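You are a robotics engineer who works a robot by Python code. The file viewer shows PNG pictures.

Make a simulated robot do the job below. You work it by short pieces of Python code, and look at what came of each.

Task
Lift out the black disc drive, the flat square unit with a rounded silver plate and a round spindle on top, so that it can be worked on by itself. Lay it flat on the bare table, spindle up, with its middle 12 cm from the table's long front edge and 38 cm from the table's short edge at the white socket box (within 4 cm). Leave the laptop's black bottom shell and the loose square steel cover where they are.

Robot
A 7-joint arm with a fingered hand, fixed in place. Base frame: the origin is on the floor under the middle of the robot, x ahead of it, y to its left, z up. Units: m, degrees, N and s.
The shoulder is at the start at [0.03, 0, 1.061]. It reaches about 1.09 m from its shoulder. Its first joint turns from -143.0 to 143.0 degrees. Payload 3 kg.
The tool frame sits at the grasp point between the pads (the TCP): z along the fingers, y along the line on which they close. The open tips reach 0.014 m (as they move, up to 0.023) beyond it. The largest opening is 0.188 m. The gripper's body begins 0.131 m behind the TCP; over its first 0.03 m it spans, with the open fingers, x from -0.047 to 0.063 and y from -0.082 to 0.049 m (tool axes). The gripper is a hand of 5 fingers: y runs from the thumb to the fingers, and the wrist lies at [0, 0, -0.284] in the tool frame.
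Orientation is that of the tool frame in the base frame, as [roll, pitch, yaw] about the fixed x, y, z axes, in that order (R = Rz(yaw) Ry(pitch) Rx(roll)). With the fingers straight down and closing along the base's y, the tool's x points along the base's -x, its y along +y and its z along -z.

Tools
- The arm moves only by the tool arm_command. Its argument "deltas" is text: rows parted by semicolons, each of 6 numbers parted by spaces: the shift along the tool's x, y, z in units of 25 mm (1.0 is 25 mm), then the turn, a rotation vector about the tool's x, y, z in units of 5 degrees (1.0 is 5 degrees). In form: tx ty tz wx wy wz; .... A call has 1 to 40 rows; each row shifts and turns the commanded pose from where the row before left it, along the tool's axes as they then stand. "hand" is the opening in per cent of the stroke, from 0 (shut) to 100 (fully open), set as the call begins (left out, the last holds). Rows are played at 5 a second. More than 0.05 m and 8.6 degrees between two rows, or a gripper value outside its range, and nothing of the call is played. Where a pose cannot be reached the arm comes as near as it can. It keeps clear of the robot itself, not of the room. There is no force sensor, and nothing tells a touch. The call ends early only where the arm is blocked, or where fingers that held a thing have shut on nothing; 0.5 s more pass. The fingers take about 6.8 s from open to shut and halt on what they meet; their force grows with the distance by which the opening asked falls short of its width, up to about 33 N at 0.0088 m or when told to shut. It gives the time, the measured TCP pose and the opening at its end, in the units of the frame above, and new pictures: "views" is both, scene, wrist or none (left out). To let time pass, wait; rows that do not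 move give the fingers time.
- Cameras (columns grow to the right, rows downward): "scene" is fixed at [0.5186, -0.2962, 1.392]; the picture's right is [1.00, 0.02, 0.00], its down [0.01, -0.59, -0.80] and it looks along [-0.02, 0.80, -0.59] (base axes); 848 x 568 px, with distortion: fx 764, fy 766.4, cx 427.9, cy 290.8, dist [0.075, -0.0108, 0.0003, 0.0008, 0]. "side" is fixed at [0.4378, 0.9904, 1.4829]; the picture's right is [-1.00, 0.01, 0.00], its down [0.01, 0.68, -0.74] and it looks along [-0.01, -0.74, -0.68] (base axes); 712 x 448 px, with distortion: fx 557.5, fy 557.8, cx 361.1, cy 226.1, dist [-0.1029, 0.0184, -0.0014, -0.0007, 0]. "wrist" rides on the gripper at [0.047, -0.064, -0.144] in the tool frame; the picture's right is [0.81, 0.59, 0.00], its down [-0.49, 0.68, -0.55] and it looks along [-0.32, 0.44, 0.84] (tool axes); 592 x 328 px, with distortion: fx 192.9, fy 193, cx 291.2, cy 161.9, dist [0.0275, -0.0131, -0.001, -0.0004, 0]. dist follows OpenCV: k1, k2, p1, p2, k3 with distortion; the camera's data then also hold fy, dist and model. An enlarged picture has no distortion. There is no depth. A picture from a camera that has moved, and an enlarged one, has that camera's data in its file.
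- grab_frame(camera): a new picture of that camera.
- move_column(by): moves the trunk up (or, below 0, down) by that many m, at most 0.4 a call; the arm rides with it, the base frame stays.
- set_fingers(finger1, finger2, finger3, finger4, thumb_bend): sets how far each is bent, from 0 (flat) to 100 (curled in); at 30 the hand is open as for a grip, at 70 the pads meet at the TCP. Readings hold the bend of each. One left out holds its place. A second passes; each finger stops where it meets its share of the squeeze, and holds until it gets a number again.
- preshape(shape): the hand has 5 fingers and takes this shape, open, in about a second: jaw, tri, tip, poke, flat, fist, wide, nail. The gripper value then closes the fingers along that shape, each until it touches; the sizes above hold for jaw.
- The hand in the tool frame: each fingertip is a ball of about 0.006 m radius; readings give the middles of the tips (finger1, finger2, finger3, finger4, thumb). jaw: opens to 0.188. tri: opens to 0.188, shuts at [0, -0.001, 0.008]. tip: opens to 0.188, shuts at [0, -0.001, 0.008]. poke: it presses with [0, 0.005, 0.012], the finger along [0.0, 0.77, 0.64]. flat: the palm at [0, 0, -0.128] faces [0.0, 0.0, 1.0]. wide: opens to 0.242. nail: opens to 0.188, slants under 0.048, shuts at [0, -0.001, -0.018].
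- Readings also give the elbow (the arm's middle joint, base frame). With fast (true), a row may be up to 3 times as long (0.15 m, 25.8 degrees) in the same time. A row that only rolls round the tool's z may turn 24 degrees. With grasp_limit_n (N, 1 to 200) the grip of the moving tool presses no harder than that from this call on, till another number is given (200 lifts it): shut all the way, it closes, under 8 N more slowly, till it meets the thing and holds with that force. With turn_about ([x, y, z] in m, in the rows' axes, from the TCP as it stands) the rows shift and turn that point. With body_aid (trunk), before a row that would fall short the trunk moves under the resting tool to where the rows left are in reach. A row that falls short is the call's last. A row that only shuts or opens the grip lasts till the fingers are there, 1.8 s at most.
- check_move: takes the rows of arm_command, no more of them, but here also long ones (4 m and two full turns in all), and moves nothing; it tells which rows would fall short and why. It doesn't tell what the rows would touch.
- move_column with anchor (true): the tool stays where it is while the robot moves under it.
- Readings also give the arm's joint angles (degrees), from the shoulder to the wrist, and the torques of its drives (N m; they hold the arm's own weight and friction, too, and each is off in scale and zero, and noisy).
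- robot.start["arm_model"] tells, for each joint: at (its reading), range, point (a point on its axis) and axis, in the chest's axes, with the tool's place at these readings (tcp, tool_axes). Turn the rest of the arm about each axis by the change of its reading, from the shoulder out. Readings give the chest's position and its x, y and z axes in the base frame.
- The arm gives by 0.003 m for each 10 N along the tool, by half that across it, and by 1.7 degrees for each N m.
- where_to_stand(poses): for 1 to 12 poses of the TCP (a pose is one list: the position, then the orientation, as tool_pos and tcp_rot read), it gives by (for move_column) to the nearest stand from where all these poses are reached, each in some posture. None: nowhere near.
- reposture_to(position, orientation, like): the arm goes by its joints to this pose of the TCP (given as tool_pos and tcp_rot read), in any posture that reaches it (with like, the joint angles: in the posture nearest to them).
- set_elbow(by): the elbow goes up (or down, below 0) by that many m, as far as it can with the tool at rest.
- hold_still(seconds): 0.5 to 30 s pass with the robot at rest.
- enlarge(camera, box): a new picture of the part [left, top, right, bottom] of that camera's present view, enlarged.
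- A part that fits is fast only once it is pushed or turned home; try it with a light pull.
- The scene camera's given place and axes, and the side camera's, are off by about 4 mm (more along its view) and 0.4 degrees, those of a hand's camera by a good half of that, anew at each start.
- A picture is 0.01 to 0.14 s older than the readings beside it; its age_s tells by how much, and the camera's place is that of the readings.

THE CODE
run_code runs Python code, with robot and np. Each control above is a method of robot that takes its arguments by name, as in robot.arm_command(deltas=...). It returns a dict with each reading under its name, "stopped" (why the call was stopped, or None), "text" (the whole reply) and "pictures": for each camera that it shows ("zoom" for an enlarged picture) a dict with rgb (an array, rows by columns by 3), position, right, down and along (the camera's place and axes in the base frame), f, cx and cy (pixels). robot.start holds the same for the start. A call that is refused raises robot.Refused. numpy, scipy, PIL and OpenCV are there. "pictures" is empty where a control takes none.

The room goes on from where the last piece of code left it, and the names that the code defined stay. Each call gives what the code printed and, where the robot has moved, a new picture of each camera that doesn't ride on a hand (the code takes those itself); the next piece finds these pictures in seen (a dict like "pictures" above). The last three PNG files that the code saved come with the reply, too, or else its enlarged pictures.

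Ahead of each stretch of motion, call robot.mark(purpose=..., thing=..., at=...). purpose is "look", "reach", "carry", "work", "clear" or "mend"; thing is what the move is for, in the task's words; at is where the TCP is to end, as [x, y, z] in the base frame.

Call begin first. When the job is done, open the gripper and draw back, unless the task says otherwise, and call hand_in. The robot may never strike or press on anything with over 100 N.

Request:
begin()

```text
The code runs in /workdir/runs/start0.
time: 0.0
tool_pos: [0.1682, 0.5117, 1.0148]
tcp_rot: [-180.0, 0.0, -180.0]
finger_gap: 0.1877
shape: jaw
bend: [30.0, 30.0, 30.0, 30.0, 30.0]
fingertips: [[0.0949, -0.0314, 0.0082], [0.0584, 0.0811, 0.0085], [-0.0586, 0.0815, 0.0083], [-0.0943, -0.0315, 0.0085], [0.0002, -0.0997, 0.0081]]
joint angles: [-71.1, 15.1, -3.0, 15.4, 4.4, 24.4, -16.0]
joint torques: [1.07, -13.68, 1.08, -3.88, -0.16, 0.31, -0.04]
elbow: [0.1194, 0.3351, 1.4262]
trunk travel left (down, up): [-0.169, 0.321]
chest position: [-0.0004, 0.0005, 1.1457]
chest axes: [[1.0, 0.0, 0.0], [0.0, 1.0, 0.0], [0.0, 0.0, 1.0]]
at 0 s; pictures: scene, side
```

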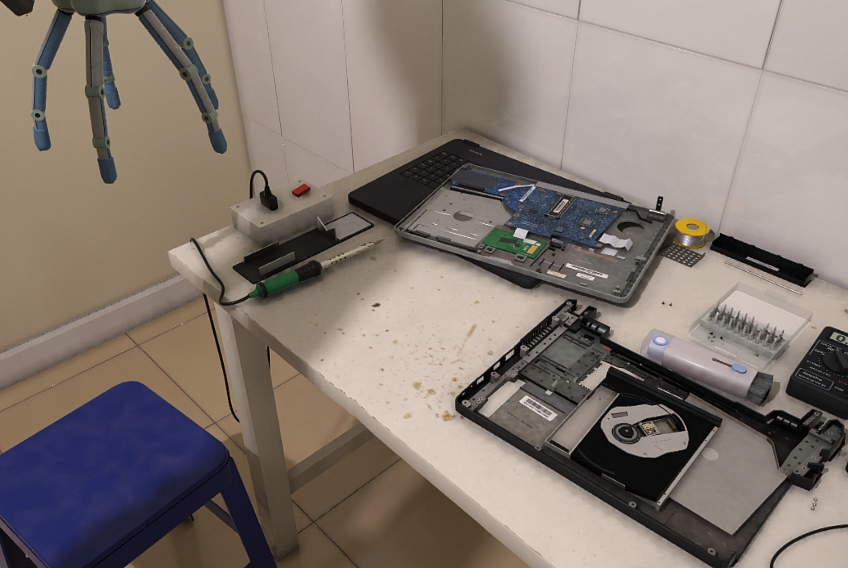

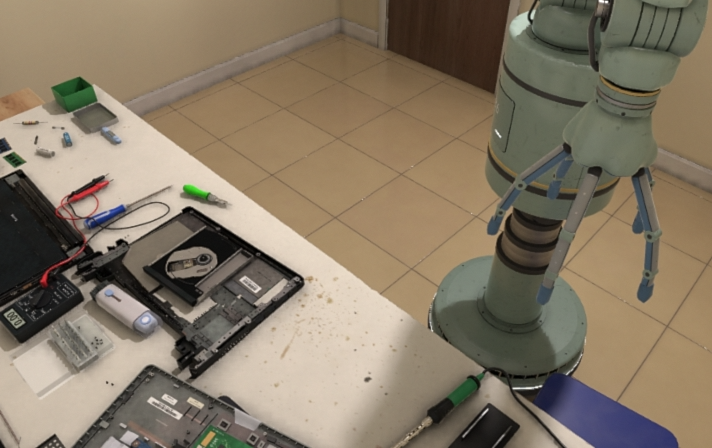

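```python
print(robot.start.keys())
print(robot.start['arm_model'])
for k,v in robot.start['pictures'].items():
    print(k,{a:b for a,b in v.items() if a!='rgb'})
from PIL import Image
z1=robot.enlarge(camera='scene',box=[520,340,800,550])
z2=robot.enlarge(camera='side',box=[110,200,290,330])
print(z1['text']); print(z2['text'])
for n,z in (('z1',z1),('z2',z2)):
    p=z['pictures']['zoom']; print({a:b for a,b in p.items() if a!='rgb'}, p['rgb'].shape)
    Image.fromarray(p['rgb']).save(n+'.png')
```

```text
dict_keys(['stopped', 'text', 'time', 'tool_pos', 'tcp_rot', 'finger_gap', 'shape', 'bend', 'fingertips', 'joint angles', 'joint torques', 'elbow', 'trunk travel left (down, up)', 'chest position', 'chest axes', 'pictures', 'arm_model'])
{'at': [-71.07, 15.05, -2.96, 15.36, 4.36, 24.43, -15.98], 'range': [[-141.0, 141.0], [-24.0, 37.0], [-36.0, 36.0], [-17.0, 37.0], [-164.0, 164.0], [-39.0, 39.0], [-172.0, 172.0]], 'point': [[0.03, 0.0, -0.085], [0.045, 0.0436, 0.111], [0.0699, 0.1259, 0.1964], [0.1186, 0.3358, 0.2816], [0.1346, 0.3916, 0.2642], [0.1689, 0.5114, 0.1529], [0.1689, 0.5114, 0.0929]], 'axis': [[0.0, 0.0, -1.0], [-2.8377, 0.9733, 0.0], [0.4576, 1.334, -1.4181], [-3.8584, 1.0137, -0.2914], [0.2636, 0.9207, -0.2877], [-2.8841, 0.8258, -0.0001], [-0.0001, -0.0003, -1.0]], 'slides': [False, False, False, False, False, False, False], 'tcp': [0.1689, 0.5113, -0.131], 'tool_axes': [[-1.0, -0.0001, 0.0001], [-0.0001, 1.0, -0.0003], [-0.0001, -0.0003, -1.0]]}
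scene {'position': array([ 0.5186, -0.2962,  1.392 ]), 'right': array([0.9998, 0.0222, 0.    ]), 'down': array([ 0.0132, -0.594 , -0.8043]), 'along': array([-0.0179,  0.8041, -0.5942]), 'f': 764.0, 'cx': 427.9, 'cy': 290.8, 'fy': 766.4, 'dist': array([ 0.075 , -0.0108,  0.0003,  0.0008,  0.    ]), 'model': 'radial', 'age_s': 0.054}
wrist {'position': array([0.1222, 0.4461, 1.1584]), 'right': array([-8.086e-01,  5.883e-01,  3.000e-04]), 'down': array([0.4931, 0.6775, 0.5458]), 'along': array([ 0.3209,  0.4414, -0.8379]), 'f': 192.9, 'cx': 291.2, 'cy': 161.9, 'fy': 193.0, 'dist': array([ 0.0275, -0.0131, -0.001 , -0.0004,  0.    ]), 'model': 'radial', 'age_s': 0.046}
side {'position': array([0.4378, 0.9904, 1.4829]), 'right': array([-1.   ,  0.009,  0.   ]), 'down': array([ 0.0061,  0.6753, -0.7375]), 'along': array([-0.0066, -0.7375, -0.6753]), 'f': 557.5, 'cx': 361.1, 'cy': 226.1, 'fy': 557.8, 'dist': array([-0.1029,  0.0184, -0.0014, -0.0007,  0.    ]), 'model': 'radial', 'age_s': 0.066}
2.75 times; it has an f, cx and cy of its own
3.37 times; it has an f, cx and cy of its own
{'position': array([ 0.5186, -0.2962,  1.392 ]), 'right': array([0.9998, 0.0222, 0.    ]), 'down': array([ 0.0132, -0.594 , -0.8043]), 'along': array([-0.0179,  0.8041, -0.5942]), 'f': 2103.0, 'cx': -204.5, 'cy': -132.7, 'age_s': 0.054} (572, 848, 3)
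{'position': array([0.4378, 0.9904, 1.4829]), 'right': array([-1.   ,  0.009,  0.   ]), 'down': array([ 0.0061,  0.6753, -0.7375]), 'along': array([-0.0066, -0.7375, -0.6753]), 'f': 1881.3, 'cx': 910.3, 'cy': 89.1, 'age_s': 0.066} (449, 712, 3)
at 0 s; pictures: z1.png, z2.png
```

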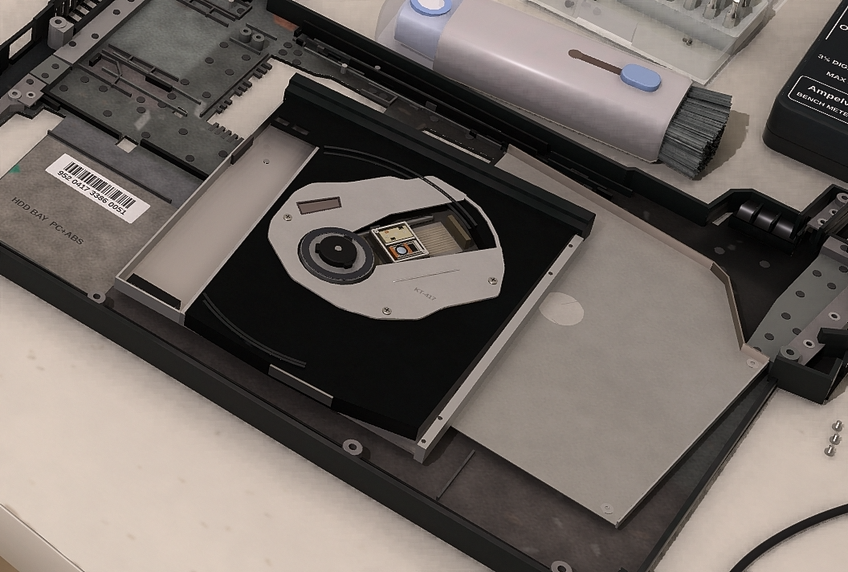

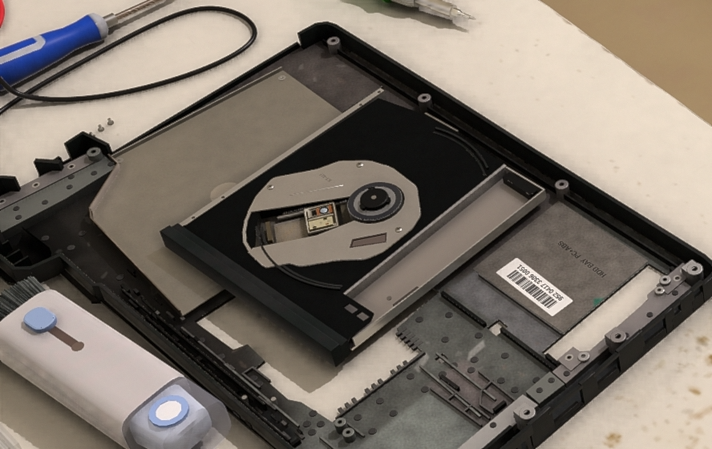

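```python
import cv2
from scipy.spatial.transform import Rotation as Rot
def ray(p,u,v):
    if 'dist' in p:
        K=np.array([[p['f'],0,p['cx']],[0,p['fy'],p['cy']],[0,0,1]])
        x,y=cv2.undistortPoints(np.array([[[u,v]]],float),K,np.array(p['dist']))[0,0]
    else:
        x,y=(u-p['cx'])/p['f'],(v-p['cy'])/p['f']
    d=x*np.array(p['right'])+y*np.array(p['down'])+np.array(p['along'])
    return np.array(p['position']),d/np.linalg.norm(d)
def proj(p,X):
    X=np.atleast_2d(X)-np.array(p['position'])
    c=np.stack([X@p['right'],X@p['down'],X@p['along']],1)
    if 'dist' in p:
        K=np.array([[p['f'],0,p['cx']],[0,p['fy'],p['cy']],[0,0,1]])
        return cv2.projectPoints(c,np.zeros(3),np.zeros(3),K,np.array(p['dist']))[0][:,0]
    return c[:,:2]/c[:,2:]*p['f']+[p['cx'],p['cy']]
def tri(*rs):
    A=np.zeros((3,3));b=np.zeros(3)
    for o,d in rs:
        M=np.eye(3)-np.outer(d,d);A+=M;b+=M@o
    X=np.linalg.solve(A,b)
    return X,[np.linalg.norm(np.cross(X-o,d)) for o,d in rs]
def onz(p,u,v,z):
    o,d=ray(p,u,v);return o+d*(z-o[2])/d[2]
Z={}
def zoom(name,cam,box):
    p=robot.enlarge(camera=cam,box=box)['pictures']['zoom'];Z[name]=p
    Image.fromarray(p['rgb']).save(name+'.png');return p
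Z['z1']=z1['pictures']['zoom'];Z['z2']=z2['pictures']['zoom']
zoom('a1','scene',[540,355,680,449])
zoom('a2','scene',[610,410,750,514])
zoom('a3','side',[138,222,262,310])
np.set_printoptions(precision=4,suppress=True)
```

```text
at 0 s; pictures: a1.png, a2.png, a3.png
```

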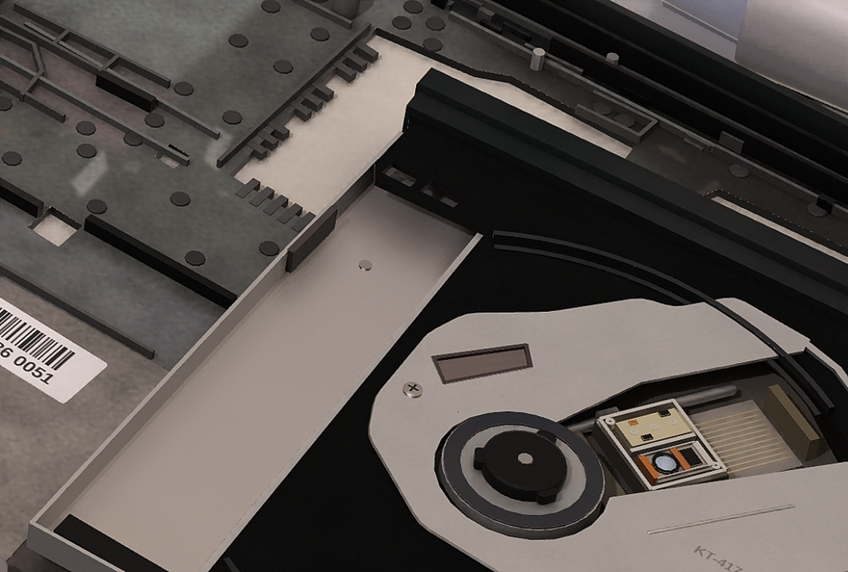

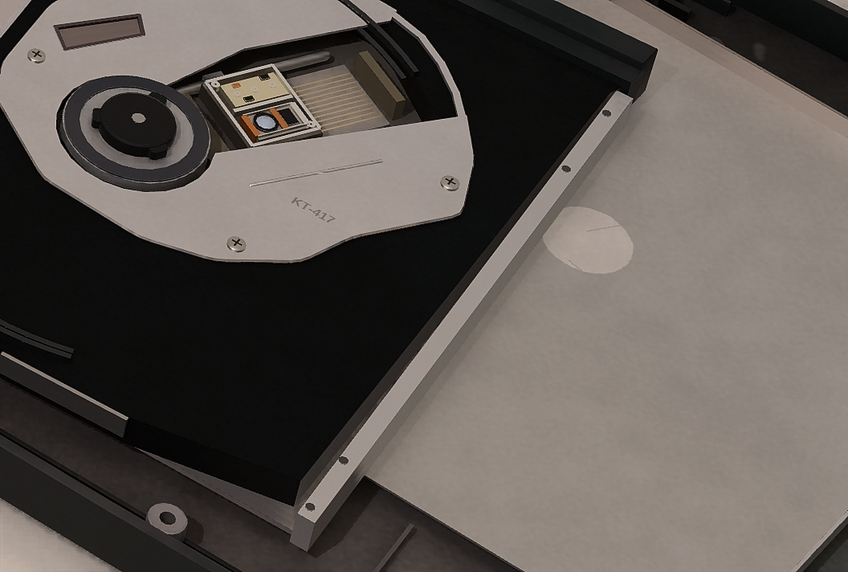

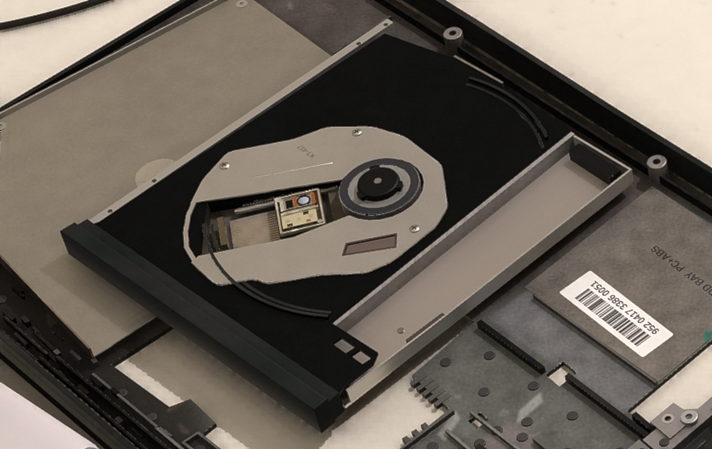

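```python
M={'spindle':(('a1',525,459),('a3',377.5,180.5)),
's1':(('a1',412,389),('a3',415,229)),
's2':(('a2',236,243),('a3',358,131.5)),
's3':(('a2',450,182),('a3',225,165.5)),
'h1':(('a2',310,507),('a3',386,23)),
'h2':(('a2',344,460),('a3',358,42)),
'h3':(('a2',566,169),('a3',153,182)),
'h4':(('a2',607,113),('a3',110,211)),
'traycorner':(('a1',30,523),('a3',633,171)),
'wallend':(('a1',480,236),('a3',335,322)),
'bez1':(('a1',431,68),('a3',320,408)),
'bez2':(('a2',657,49),('a3',61,231)),
'rivet':(('a1',365,265),('a3',401,330)),
'boss':(('a2',167,518),('a3',453,33)),
'boss2':(('z1',97,295),('a3',657,161)),
'coverhole':(('z1',607,509),('z2',282,75)),
'boss3':(('z1',561,568),('z2',334,41)),
}
P={}
for k,v in M.items():
    X,e=tri(*[ray(Z[n],u,w) for n,u,w in v]);P[k]=X;print(k,X,np.round(e,4))
zoom('b1','scene',[150,160,400,340])
zoom('b2','side',[380,290,620,448])
zoom('b3','scene',[300,280,620,568])
```

```text
spindle [0.7187 0.2927 0.7701] [0.0035 0.0035]
s1 [0.7023 0.3132 0.7665] [0.0036 0.0036]
s2 [0.7325 0.264  0.7664] [0.0037 0.0037]
s3 [0.7773 0.2805 0.7662] [0.0041 0.0041]
h1 [0.7344 0.2032 0.7642] [0.0033 0.0033]
h2 [0.7429 0.2139 0.7644] [0.0033 0.0033]
h3 [0.8021 0.2863 0.7641] [0.004 0.004]
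h4 [0.8137 0.3009 0.7646] [0.0043 0.0043]
traycorner [0.6299 0.2824 0.763 ] [0.0033 0.0033]
wallend [0.7221 0.3549 0.765 ] [0.0039 0.0039]
bez1 [0.7181 0.3966 0.77  ] [0.0049 0.0049]
bez2 [0.8263 0.3144 0.7689] [0.0045 0.0045]
rivet [0.7009 0.3533 0.7587] [0.0037 0.0037]
boss [0.7095 0.204  0.7595] [0.0032 0.0032]
boss2 [0.6223 0.2751 0.7606] [0.003 0.003]
coverhole [0.7964 0.1805 0.7566] [0.0033 0.0033]
boss3 [0.772  0.1536 0.7591] [0.0035 0.0035]
at 0 s; pictures: b1.png, b2.png, b3.png
```

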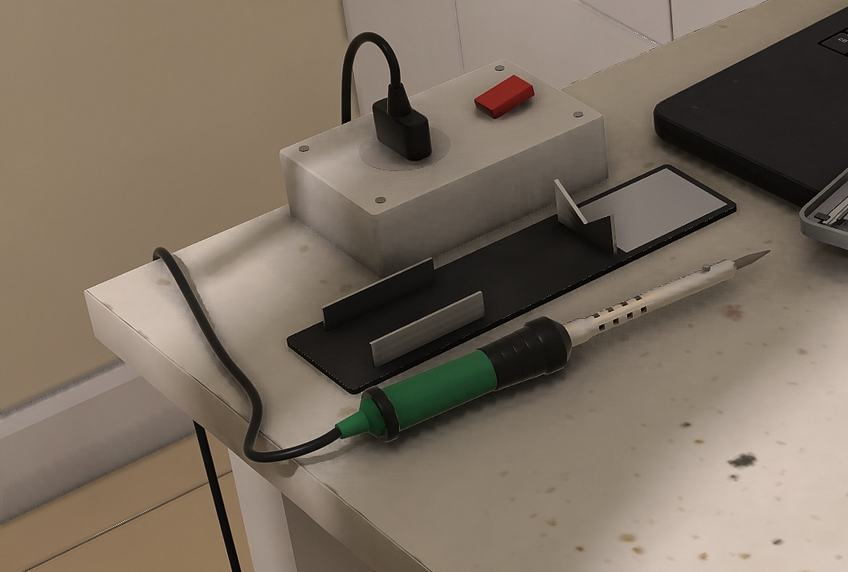

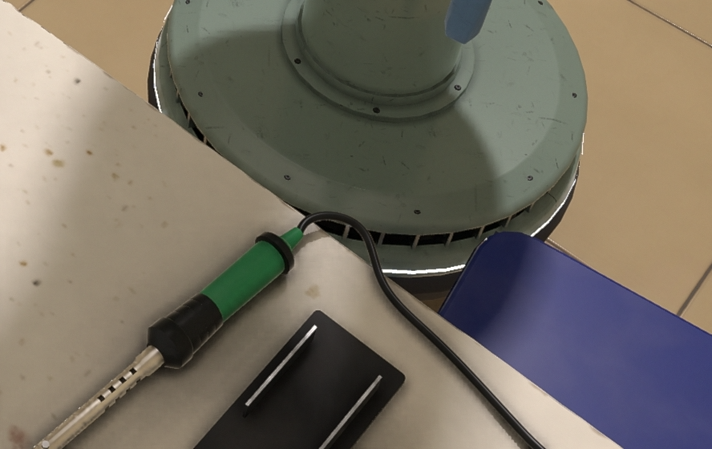

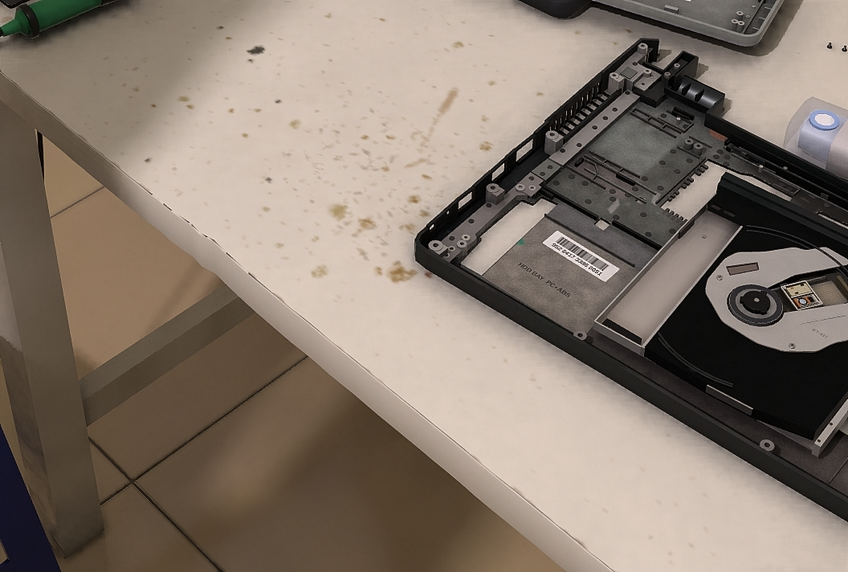

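```python
zoom('c1','side',[260,250,420,400])
zoom('c2','scene',[10,70,240,200])
zoom('c3','side',[470,170,680,320])
print(robot.start['fingertips'])
```

```text
[[0.0949, -0.0314, 0.0082], [0.0584, 0.0811, 0.0085], [-0.0586, 0.0815, 0.0083], [-0.0943, -0.0315, 0.0085], [0.0002, -0.0997, 0.0081]]
at 0 s; pictures: c1.png, c2.png, c3.png
```

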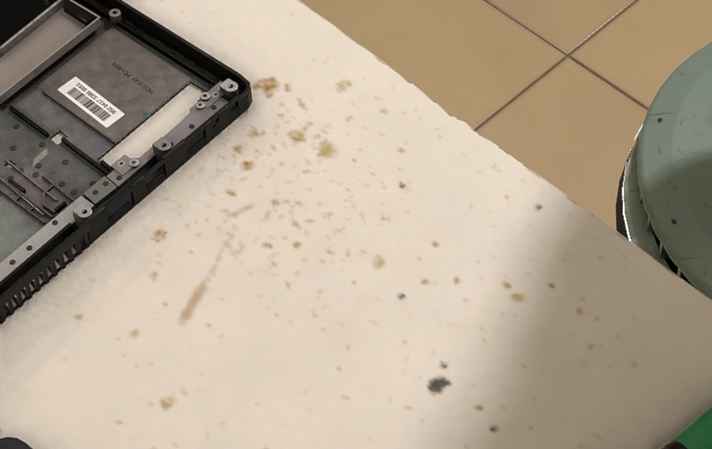

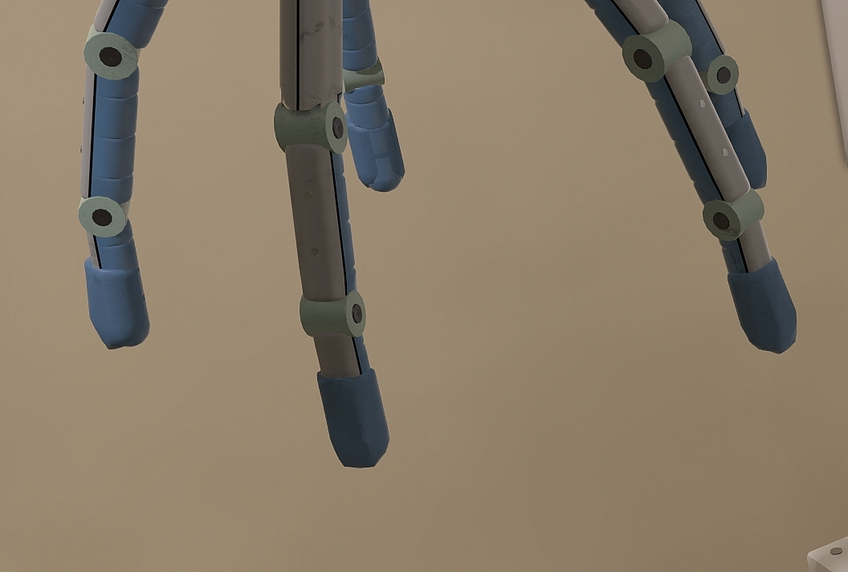

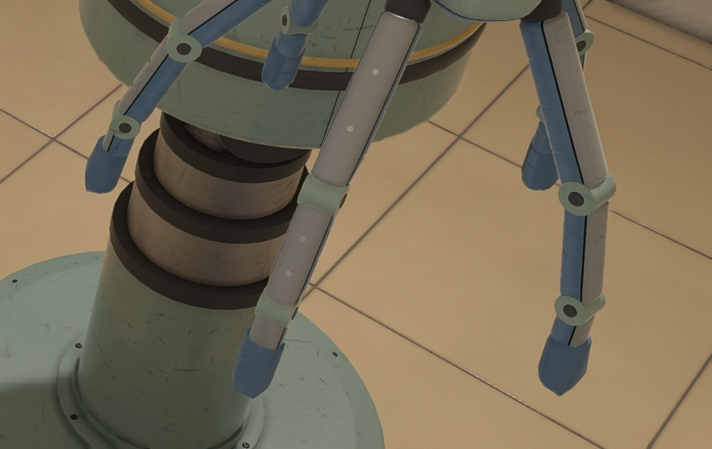

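```python
w0=robot.grab_frame(camera='wrist')['pictures']['wrist']
Image.fromarray(w0['rgb']).resize((1184,656),Image.LANCZOS).save('w0.png')
zoom('d1','scene',[300,110,540,240])
zoom('d2','side',[40,60,280,240])
```

```text
at 0 s; pictures: w0.png, d1.png, d2.png
```

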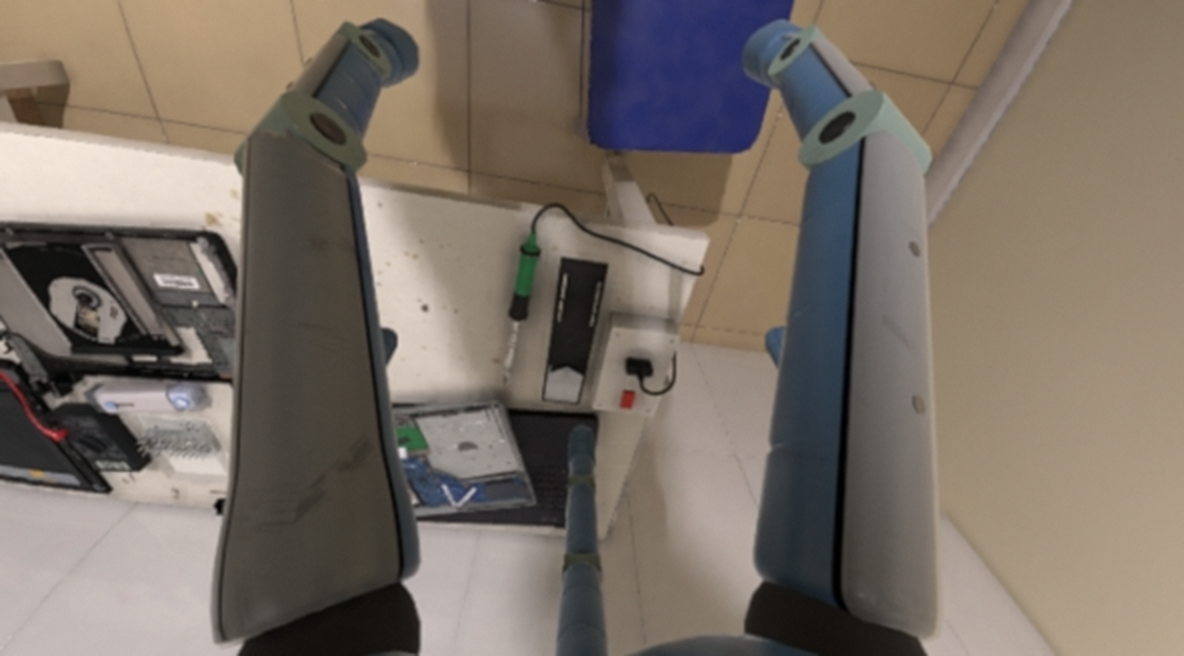

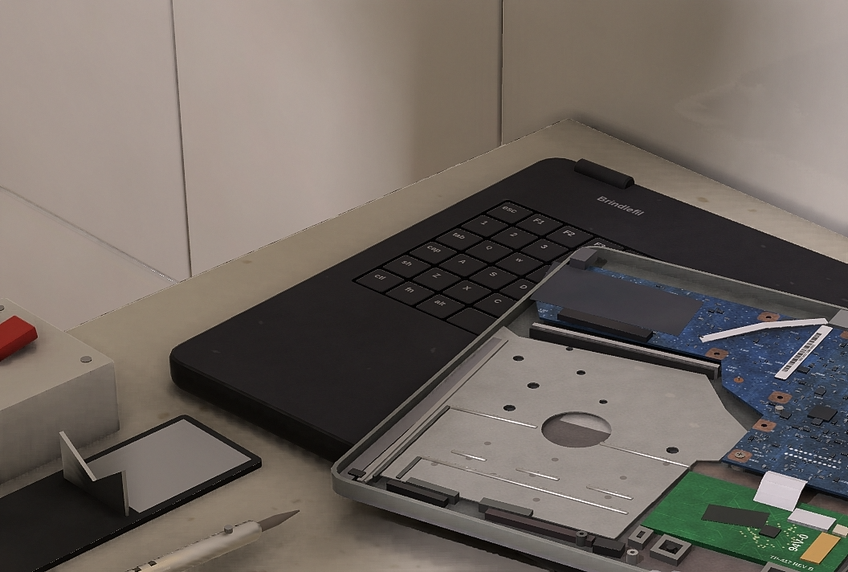

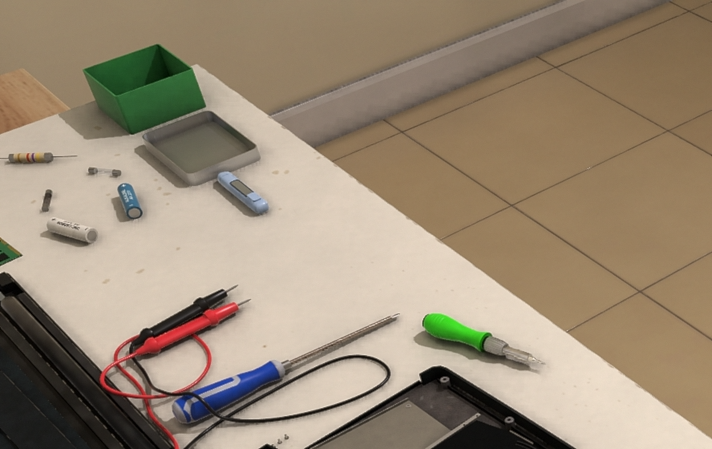

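```python
def Rm(rpy): return Rot.from_euler('xyz',rpy,degrees=True).as_matrix()
def tips(r): return np.array(r['tool_pos'])+np.array(r['fingertips'])@Rm(r['tcp_rot']).T
T0=tips(robot.start);print(T0)
def overlay(p,pts,name,rad=0.006,scale=1,lines=None):
    im=np.ascontiguousarray(p['rgb']).copy()
    if scale!=1: im=cv2.resize(im,None,fx=scale,fy=scale,interpolation=cv2.INTER_CUBIC)
    for X in pts:
        uv=proj(p,X)[0];d=(X-p['position'])@p['along']
        c=((uv+0.5)*scale-0.5)*16
        cv2.circle(im,(int(c[0]),int(c[1])),int(16*scale*rad*p['f']/d),(255,0,0),1,cv2.LINE_AA,4)
    for L in (lines or []):
        uv=((proj(p,np.array(L))+0.5)*scale-0.5)*16
        cv2.polylines(im,[uv.astype(np.int32)],False,(0,255,0),1,cv2.LINE_AA,4)
    Image.fromarray(im).save(name+'.png')
overlay(Z['c2'],T0,'o1');overlay(Z['c3'],T0,'o2');overlay(w0,T0,'o3',scale=2)
print(proj(Z['c2'],T0),proj(Z['c3'],T0))
```

```text
[[0.0733 0.4803 1.0066]
 [0.1098 0.5928 1.0063]
 [0.2268 0.5932 1.0065]
 [0.2625 0.4802 1.0063]
 [0.168  0.412  1.0067]]
[[113.664  339.0214]
 [368.8182 187.5596]
 [723.7872 189.7041]
 [747.4626 346.4506]
 [347.9456 452.1891]] [[546.0565 177.1057]
 [564.7412 377.4911]
 [261.1556 380.0846]
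 [112.351  180.1262]
 [287.0622  78.6418]]
at 0 s; pictures: o1.png, o2.png, o3.png
```

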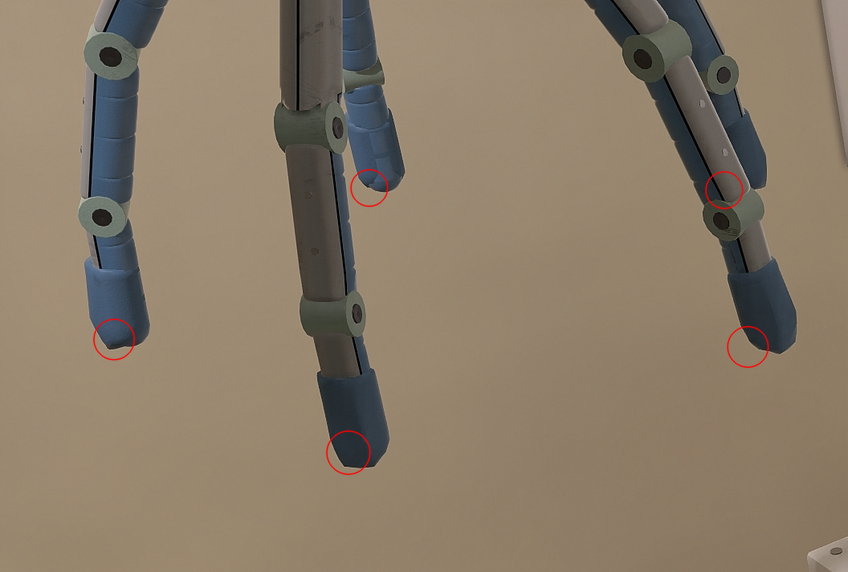

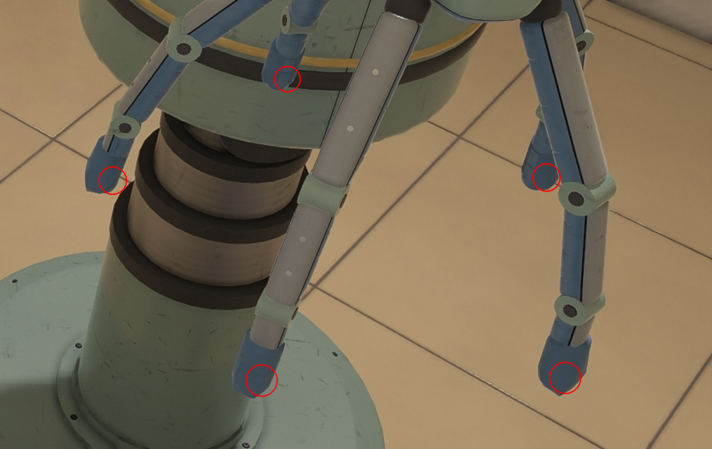

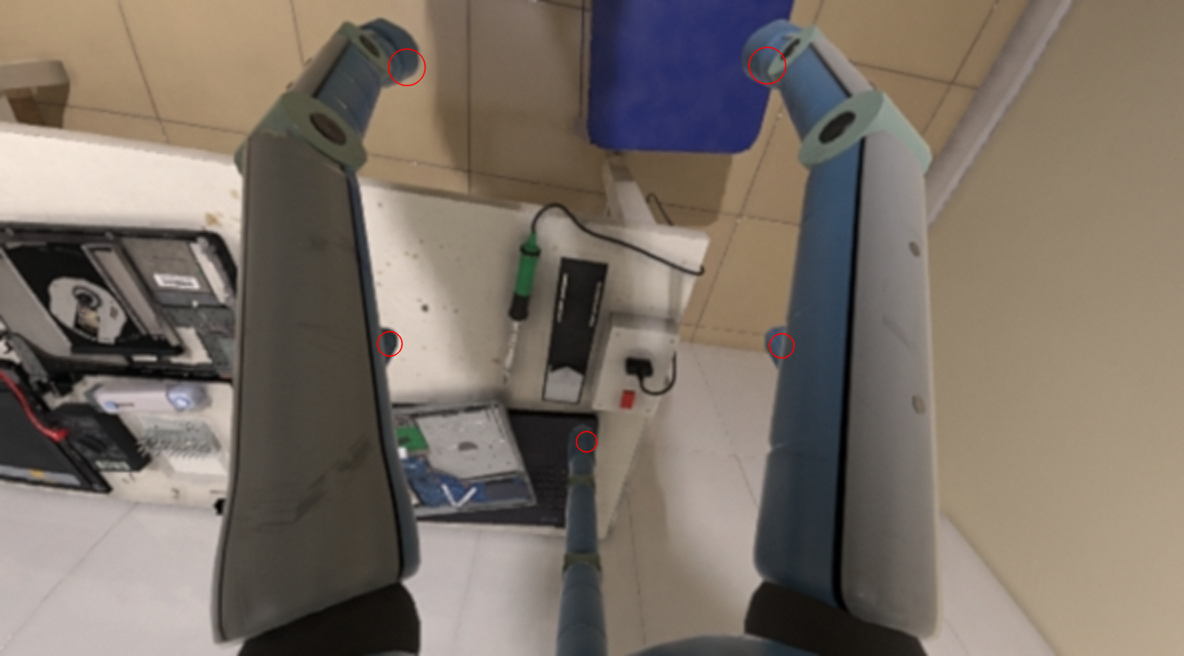

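```python
from scipy.optimize import least_squares
CAM={'z1':'scene','z2':'side','a1':'scene','a2':'scene','a3':'side','b1':'scene','b2':'side','b3':'scene','c1':'side','c2':'scene','c3':'side','d1':'scene','d2':'side'}
M.update({'stain':(('b3',256,50),('b1',742,460),('c1',439,385)),
'st2':(('b3',278.5,102),('c1',402,296)),
'st3':(('b3',148,160),('c1',538.5,207)),
'st4':(('b3',268,180),('c1',402,185)),
'st5':(('b1',686,425),('c1',493,429)),
'st6':(('b3',296,124),('c1',378.5,262)),
'st7':(('b3',414,199),('c1',247,164.5)),
'boss4':(('b3',435,244),('c1',230,86)),
'stand1':(('b1',371,343),('b2',316,326)),
'stand2':(('b1',323,307),('b2',380,377)),
})
KN=[('c2',(124,328),T0[0]),('c2',(383,174),T0[1]),('c2',(769,334),T0[3]),('c2',(360,445),T0[4]),
('c3',(538,175),T0[0]),('c3',(560,376),T0[1]),('c3',(253,380),T0[2]),('c3',(101,179),T0[3]),('c3',(277,76),T0[4])]
def corr(p,c):
    q=dict(p);R=Rot.from_rotvec(c[3:]).as_matrix()
    q['position']=p['position']+c[:3]
    for k in('right','down','along'):q[k]=R@p[k]
    return q
def res(x):
    C={'scene':x[:6],'side':x[6:12]}
    Q={n:corr(Z[n],C[CAM[n]]) for n in CAM}
    r=[]
    for k,v in M.items():
        if k in('bez1','bez2'):continue
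        rs=[ray(Q[n],u,w) for n,u,w in v];X,_=tri(*rs)
        for o,d in rs:r+=list(np.cross(X-o,d)/0.0003)
    for n,uv,X in KN:
        o,d=ray(Q[n],*uv);r+=list(np.cross(X-o,d)/0.0015)
    for c in C.values(): r+=list(c[:3]/0.004)+list(c[3:]/np.radians(0.35))
    return np.array(r)
s=least_squares(res,np.zeros(12),loss='soft_l1',x_scale=0.004);C={'scene':s.x[:6],'side':s.x[6:]}
print(s.x[:3],np.degrees(s.x[3:6]),s.x[6:9],np.degrees(s.x[9:]))
Q={n:corr(Z[n],C[CAM[n]]) for n in CAM}
for k,v in M.items():
    X,e=tri(*[ray(Q[n],u,w) for n,u,w in v]);P[k]=X;print(k,X,np.round(e,4))
```

```text
[-0.0036  0.0064 -0.0048] [-0.1925  0.2414  0.1397] [-0.002   0.0007  0.0011] [-0.0364 -0.1374 -0.2465]
spindle [0.7123 0.2912 0.7705] [0.0001 0.0001]
s1 [0.696  0.3115 0.7667] [0.0001 0.0001]
s2 [0.7259 0.2626 0.7671] [0.0002 0.0002]
s3 [0.7705 0.2791 0.7669] [0.0002 0.0002]
h1 [0.7276 0.2022 0.7655] [0.0001 0.0001]
h2 [0.736  0.2128 0.7655] [0.0001 0.0001]
h3 [0.795  0.285  0.7648] [0.0001 0.0001]
h4 [0.8066 0.2996 0.7652] [0. 0.]
traycorner [0.624  0.2807 0.7634] [0.0003 0.0003]
wallend [0.7158 0.3531 0.765 ] [0.0001 0.0001]
bez1 [0.712  0.3946 0.7696] [0.0009 0.0009]
bez2 [0.8192 0.313  0.7694] [0.0001 0.0001]
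rivet [0.6948 0.3514 0.7586] [0. 0.]
boss [0.7028 0.203  0.7607] [0. 0.]
boss2 [0.6164 0.2734 0.761 ] [0.0001 0.0001]
coverhole [0.789  0.1798 0.7582] [0.0004 0.0004]
boss3 [0.7647 0.1531 0.7608] [0.0001 0.0001]
stain [0.4213 0.5321 0.7507] [0.0001 0.0001 0.0001]
st2 [0.4401 0.4777 0.7502] [0.0002 0.0002]
st3 [0.3632 0.4197 0.7504] [0.0001 0.0001]
st4 [0.4392 0.403  0.7504] [0.0003 0.0003]
st5 [0.3949 0.5571 0.7503] [0.0002 0.0002]
st6 [0.4527 0.4557 0.7505] [0.0002 0.0002]
st7 [0.528  0.3873 0.751 ] [0.0001 0.0001]
boss4 [0.5399 0.3377 0.763 ] [0.0004 0.0004]
stand1 [0.2514 0.5938 0.7664] [0.0001 0.0001]
stand2 [0.2238 0.6221 0.7662] [0. 0.]
at 0 s; pictures: none, as the robot has not moved
```

```python
zt=0.7503
fe=[onz(Q['b1'],85,291,zt),onz(Q['b1'],425,566,zt),onz(Q['b3'],610,566,zt),onz(Q['b3'],300,317,zt),onz(Q['c1'],305,3,zt),onz(Q['c1'],700,291,zt),onz(Q['b2'],610,442,zt),onz(Q['d2'],200,67,zt),onz(Q['d2'],700,430,zt)]
se=[onz(Q['b1'],85,291,zt),onz(Q['b1'],280,207,zt),onz(Q['b1'],600,71,zt),onz(Q['d1'],568,119,zt),onz(Q['d1'],190,277,zt)]
print(np.array(fe));print(np.array(se))
def fit(pts):
    pts=np.array(pts)[:,:2];c=pts.mean(0);d=np.linalg.svd(pts-c)[2][0];return c,d,(pts-c)@np.array([-d[1],d[0]])
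cf,df,e=fit(fe);print(df,np.degrees(np.arctan2(df[1],df[0])),e)
cs,ds,e=fit(se);print(ds,np.degrees(np.arctan2(ds[1],ds[0])),e)
if df[0]<0:df=-df
if ds[0]<0:ds=-ds
t=np.linalg.solve(np.c_[df,-ds],cs-cf);corner=cf+t[0]*df
nf=np.array([-df[1],df[0]])
goal=corner+0.38*df+0.12*nf;print('corner',corner,'goal',goal)
ev=(P['h4']-P['h1'])[:2];ev/=np.linalg.norm(ev);eu=np.array([ev[1],-ev[0]]);print(eu,ev,np.degrees(np.arctan2(ev[1],ev[0])))
O=P['spindle'][:2].copy()
for k,X in P.items():print(k,np.round([(X[:2]-O)@eu,(X[:2]-O)@ev,X[2]],4))
def ortho(p,z,half=0.11,n=880,O_=None,eu_=None):
    O_=O if O_ is None else O_; eu_=eu if eu_ is None else eu_; ev_=np.array([-eu_[1],eu_[0]])
    g=(np.arange(n)+0.5)/n*2*half-half
    U,V=np.meshgrid(g,-g)
    X=np.c_[O_+U.reshape(-1,1)*eu_+V.reshape(-1,1)*ev_,np.full(n*n,z)]
    uv=proj(p,X).reshape(n,n,2).astype(np.float32)
    im=cv2.remap(p['rgb'],uv[...,0],uv[...,1],cv2.INTER_CUBIC)
    im=(255*(im/255.)**0.65).astype(np.uint8)
    for a in np.arange(-int(half*50),int(half*50)+1)*0.02:
        c=int((a+half)/2/half*n)
        cv2.line(im,(c,0),(c,12),(255,255,0),1);cv2.putText(im,'%d'%round(a*1000),(c-10,25),0,0.4,(255,255,0))
        cv2.line(im,(0,c),(12,c),(255,255,0),1);cv2.putText(im,'%d'%round(-a*1000),(14,c+4),0,0.4,(255,255,0))
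    return im
Image.fromarray(ortho(Q['z1'],0.765)).save('o1.png');Image.fromarray(ortho(Q['z2'],0.765)).save('o2.png')
sc=corr(robot.start['pictures']['scene'],C['scene'])
sq=[np.r_[goal+a*0.068*df+b*0.068*nf,zt] for a,b in((1,1),(1,-1),(-1,-1),(-1,1),(1,1))]
overlay(sc,[np.r_[goal,zt]],'o3',lines=[sq,[np.r_[corner+a*df,zt] for a in np.linspace(0,0.8,20)],[np.r_[corner+a*nf,zt] for a in np.linspace(0,0.6,20)]])
```

```text
[[ 0.1011  0.6567  0.7503]
 [ 0.2983  0.4601  0.7503]
 [ 0.6192  0.1396  0.7503]
 [ 0.4647  0.2923  0.7503]
 [ 0.4998  0.2565  0.7503]
 [ 0.2809  0.477   0.7503]
 [ 0.1114  0.65    0.7503]
 [ 1.1648 -0.4086  0.7503]
 [ 0.5511  0.2063  0.7503]]
[[0.1011 0.6567 0.7503]
 [0.1758 0.733  0.7503]
 [0.317  0.8748 0.7503]
 [0.5422 1.0978 0.7503]
 [0.3523 0.9106 0.7503]]
[ 0.7061 -0.7081] -45.083580152207496 [-0.0008  0.0001  0.001  -0.0007 -0.001  -0.0004  0.0017  0.0003 -0.0002]
[0.7071 0.7071] 45.000208614997966 [-0.0009  0.0002  0.0006 -0.0009  0.001 ]
corner [0.101  0.6579] goal [0.4543 0.4736]
[ 0.7761 -0.6305] [0.6305 0.7761] 50.909357927650845
spindle [0.     0.     0.7705]
s1 [-0.0254  0.0055  0.7667]
s2 [ 0.0286 -0.0136  0.7671]
s3 [0.0527 0.0273 0.7669]
h1 [ 0.0679 -0.0594  0.7655]
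h2 [ 0.0678 -0.0458  0.7655]
h3 [0.0681 0.0474 0.7648]
h4 [0.0679 0.066  0.7652]
traycorner [-0.0619 -0.0638  0.7634]
wallend [-0.0363  0.0503  0.765 ]
bez1 [-0.0654  0.0801  0.7696]
bez2 [0.0691 0.0844 0.7694]
rivet [-0.0516  0.0357  0.7586]
boss [ 0.0482 -0.0744  0.7607]
boss2 [-0.0633 -0.0742  0.761 ]
coverhole [ 0.1298 -0.038   0.7582]
boss3 [ 0.1277 -0.0741  0.7608]
stain [-0.3778  0.0035  0.7507]
st2 [-0.3289 -0.0268  0.7502]
st3 [-0.352  -0.1203  0.7504]
st4 [-0.2825 -0.0854  0.7504]
st5 [-0.414   0.0063  0.7503]
st6 [-0.3053 -0.0359  0.7505]
st7 [-0.2037 -0.0416  0.751 ]
boss4 [-0.1631 -0.0726  0.763 ]
stand1 [-0.5486 -0.0558  0.7664]
stand2 [-0.5878 -0.0511  0.7662]
at 0 s; pictures: o1.png, o2.png, o3.png
```

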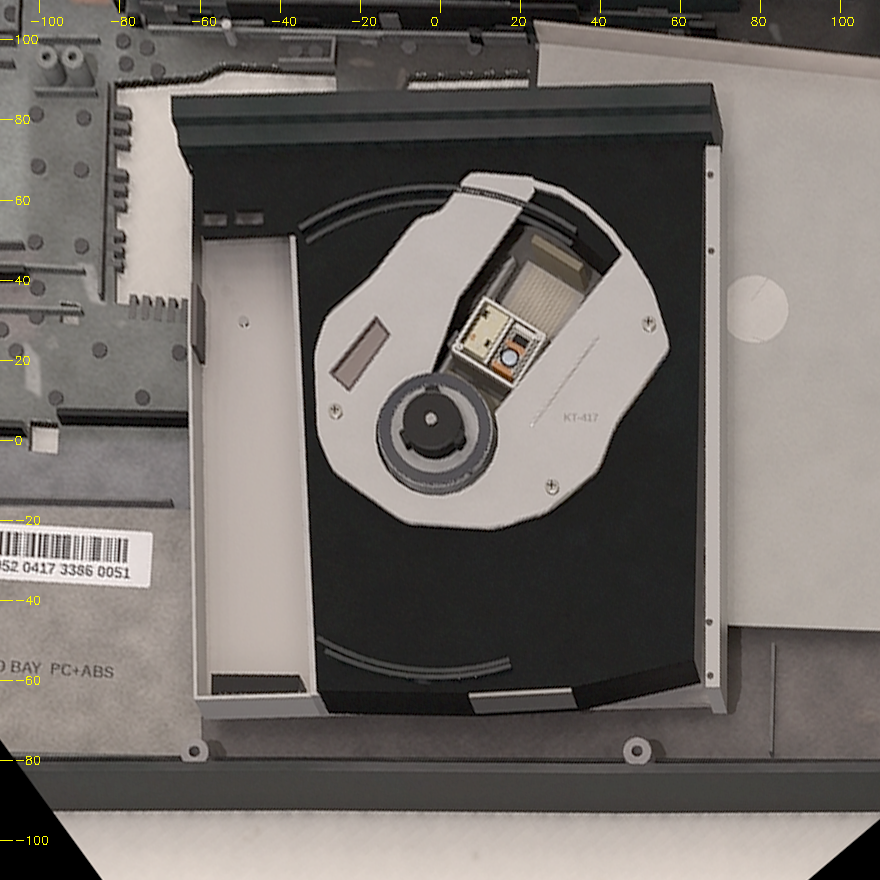

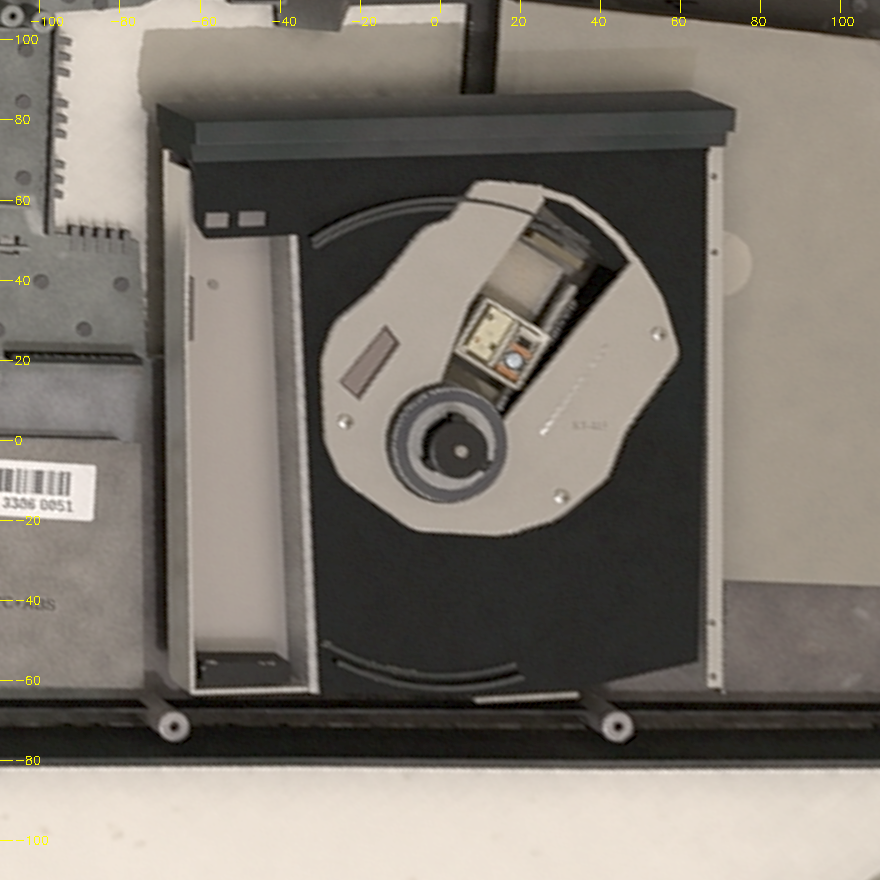

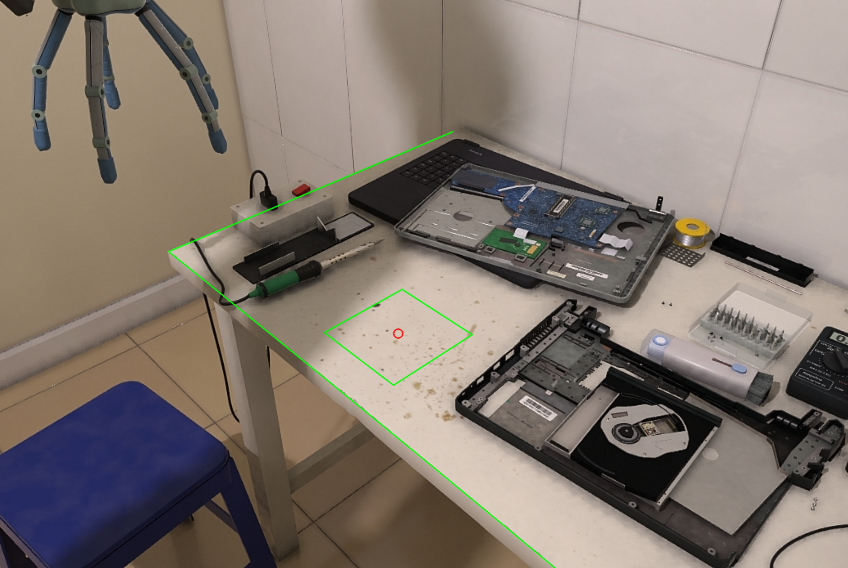

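```python
from scipy.spatial.transform import Slerp
def W(u,v,z): return np.r_[O+u*eu+v*ev,z]
def UV(X):
    X=np.atleast_2d(X);return np.c_[(X[:,:2]-O)@eu,(X[:,:2]-O)@ev,X[:,2]]
def rows(p0,R0,poses):
    out=[]
    for p,R in poses:
        t=R0.T@(p-p0)/0.025;w=Rot.from_matrix(R0.T@R).as_rotvec(degrees=True)/5
        out.append(' '.join('%.5f'%a for a in np.r_[t,w]));p0,R0=p,R
    return '; '.join(out)
def ease(n):
    t=np.arange(1,n+1)/n;return t*t*(3-2*t)
def bez(cp,s):
    cp=[np.array(c,float) for c in cp]
    while len(cp)>1:cp=[a+(b-a)*s for a,b in zip(cp,cp[1:])]
    return cp[0]
def path(cp,R0,R1,n):
    sl=Slerp([0,1],Rot.from_matrix([R0,R1]))
    return [(bez(cp,s),sl(s).as_matrix()) for s in ease(n)]
yt=np.r_[-eu,0];zt_=np.array([0,0,-1.]);Rg=np.c_[np.cross(yt,zt_),yt,zt_]
rpy=Rot.from_matrix(Rg).as_euler('xyz',degrees=True);print(rpy)
pg=W(-0.0038,0.010,0.778);ph=pg+[0,0,0.04];print(pg)
p0=np.array(robot.start['tool_pos']);R0=Rm(robot.start['tcp_rot'])
pl=path([p0,[0.5,0.42,1.0],ph+[0,0,0.14],ph],R0,Rg,24)
print(max(np.linalg.norm(a[0]-b[0]) for a,b in zip(pl,pl[1:])))
extra=[(pg,Rg),(pg+[0,0,0.07],Rg),(np.r_[goal,0.85],Rg),(np.r_[goal,0.77],Rg)]
print(robot.check_move(deltas=rows(p0,R0,pl+extra))['text'])
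print(robot.where_to_stand(poses=[list(p)+list(rpy) for p,_ in extra])['text'])
```

```text
[-180.        0.     -129.0906]
[0.7156 0.3013 0.778 ]
0.04733983534214706
would fall short: row 12, 13, 14, 15, 16, 17, 18, 19, 20, 21, 22, 23, 24, 25, 26, 27 (row 12: joint 6 at its end (1 is at the shoulder); short by 0.015 m and 1.0 degrees; another posture of the arm reaches the last pose; with body_aid the robot looks for a place from which the rows are in reach)
fingertips at the last pose, as now bent (base frame): [[0.419, 0.38, 0.762], [0.355, 0.478, 0.762], [0.429, 0.57, 0.762], [0.539, 0.527, 0.762], [0.533, 0.41, 0.762]]
by: None
at 0 s; pictures: scene, side
```

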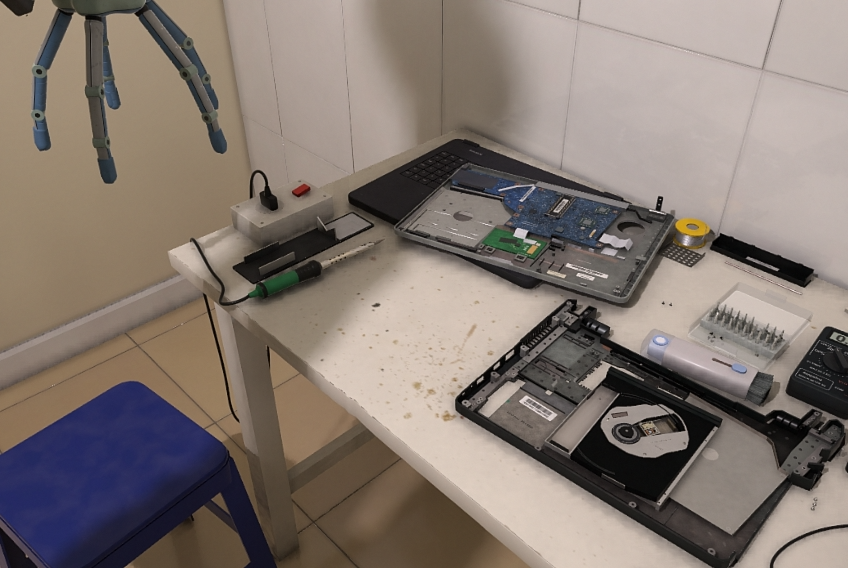

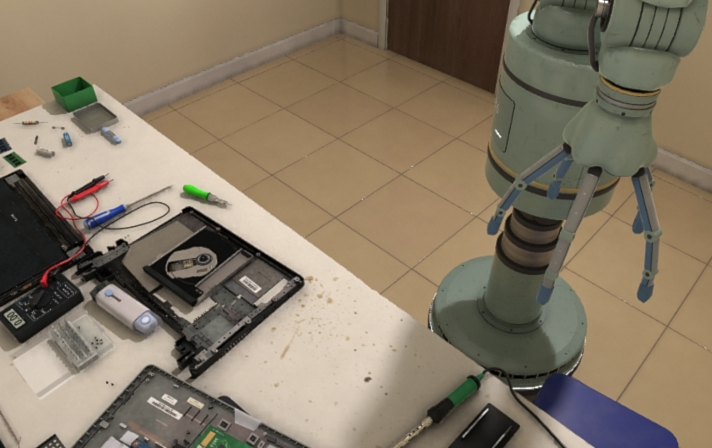

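```python
am=robot.start['arm_model']
def fk(q,chest=1.1457):
    R=np.eye(3);t=np.zeros(3);pts=[]
    for i in range(7):
        p=np.array(am['point'][i]);pts.append(R@p+t)
        Ri=Rot.from_rotvec(np.array(am['axis'][i])*(q[i]-am['at'][i]),degrees=True).as_matrix()
        t=t+R@(p-Ri@p);R=R@Ri
    return R@np.array(am['tcp'])+t+[0,0,chest],R@np.array(am['tool_axes']).T,np.array(pts)+[0,0,chest]
for e in range(-8,16,2):
    q=list(am['at']);q[3]=e;pts=fk(q)[2];print(e,round(np.linalg.norm(pts[5]-pts[1]),4),end=' | ')
print()
ANG={'f1':-18,'f2':54,'f3':126,'f4':198,'th':270}
def rad(k):a=np.radians(ANG[k]);return np.array([np.cos(a),np.sin(a),0])
def grasp_R(theta,fwd):
    # finger 4 is the low, near finger; the tool leans by theta toward fwd
    th=np.radians(theta);f=np.r_[fwd,0];up=np.array([0,0,1.])
    zb=f*np.sin(th)-up*np.cos(th);fb=f*np.cos(th)+up*np.sin(th)
    ft=-rad('f4');z=np.array([0,0,1.])
    return np.c_[fb,np.cross(zb,fb),zb]@np.c_[ft,np.cross(z,ft),z].T
mid_t=(rad('th')+rad('f3'))/2*0.0757+[0,0,0.015]
for theta in (33,35,36,37,38,40):
    R=grasp_R(theta,ev);p=W(0.0038,0.008,0.764)-R@mid_t;wr=p-R[:,2]*0.284
    d=np.hypot(np.hypot(wr[0]-0.03,wr[1])-0.046,wr[2]-(1.257-0.165))
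    rp=Rot.from_matrix(R).as_euler('xyz',degrees=True)
    print(theta,p,rp,round(d,4),'thumb',UV(p+R@(rad('th')*0.0757+[0,0,.015])),robot.where_to_stand(poses=[list(p)+list(rp),list(p+[0,0,0.06])+list(rp)])['text'])
zoom('t1','scene',[10,100,150,194]);zoom('t2','scene',[140,70,280,164]);zoom('t3','side',[530,235,660,315])
```

```text
-8 0.5525 | -6 0.5606 | -4 0.5662 | -2 0.5691 | 0 0.5693 | 2 0.5669 | 4 0.5619 | 6 0.5543 | 8 0.5441 | 10 0.5315 | 12 0.5163 | 14 0.4989 | 
33 [0.7275 0.3039 0.7893] [168.6527 -31.197   72.0868] 0.5851 thumb [[-0.0682  0.008   0.764 ]] by: 0.0
35 [0.7269 0.3032 0.7897] [167.7908 -33.0591  72.5453] 0.5782 thumb [[-0.0682  0.008   0.764 ]] by: 0.0
36 [0.7267 0.3028 0.7899] [167.3461 -33.9878  72.7909] 0.5748 thumb [[-0.0682  0.008   0.764 ]] by: 0.0
37 [0.7264 0.3025 0.7901] [166.8916 -34.915   73.048 ] 0.5716 thumb [[-0.0682  0.008   0.764 ]] by: 0.0
38 [0.7261 0.3021 0.7902] [166.4268 -35.8404  73.3171] 0.5684 thumb [[-0.0682  0.008   0.764 ]] by: 0.0
40 [0.7255 0.3014 0.7905] [165.4636 -37.6855  73.8937] 0.5623 thumb [[-0.0682  0.008   0.764 ]] by: 0.0
at 0 s; pictures: scene, side, t1.png, t2.png, t3.png
```

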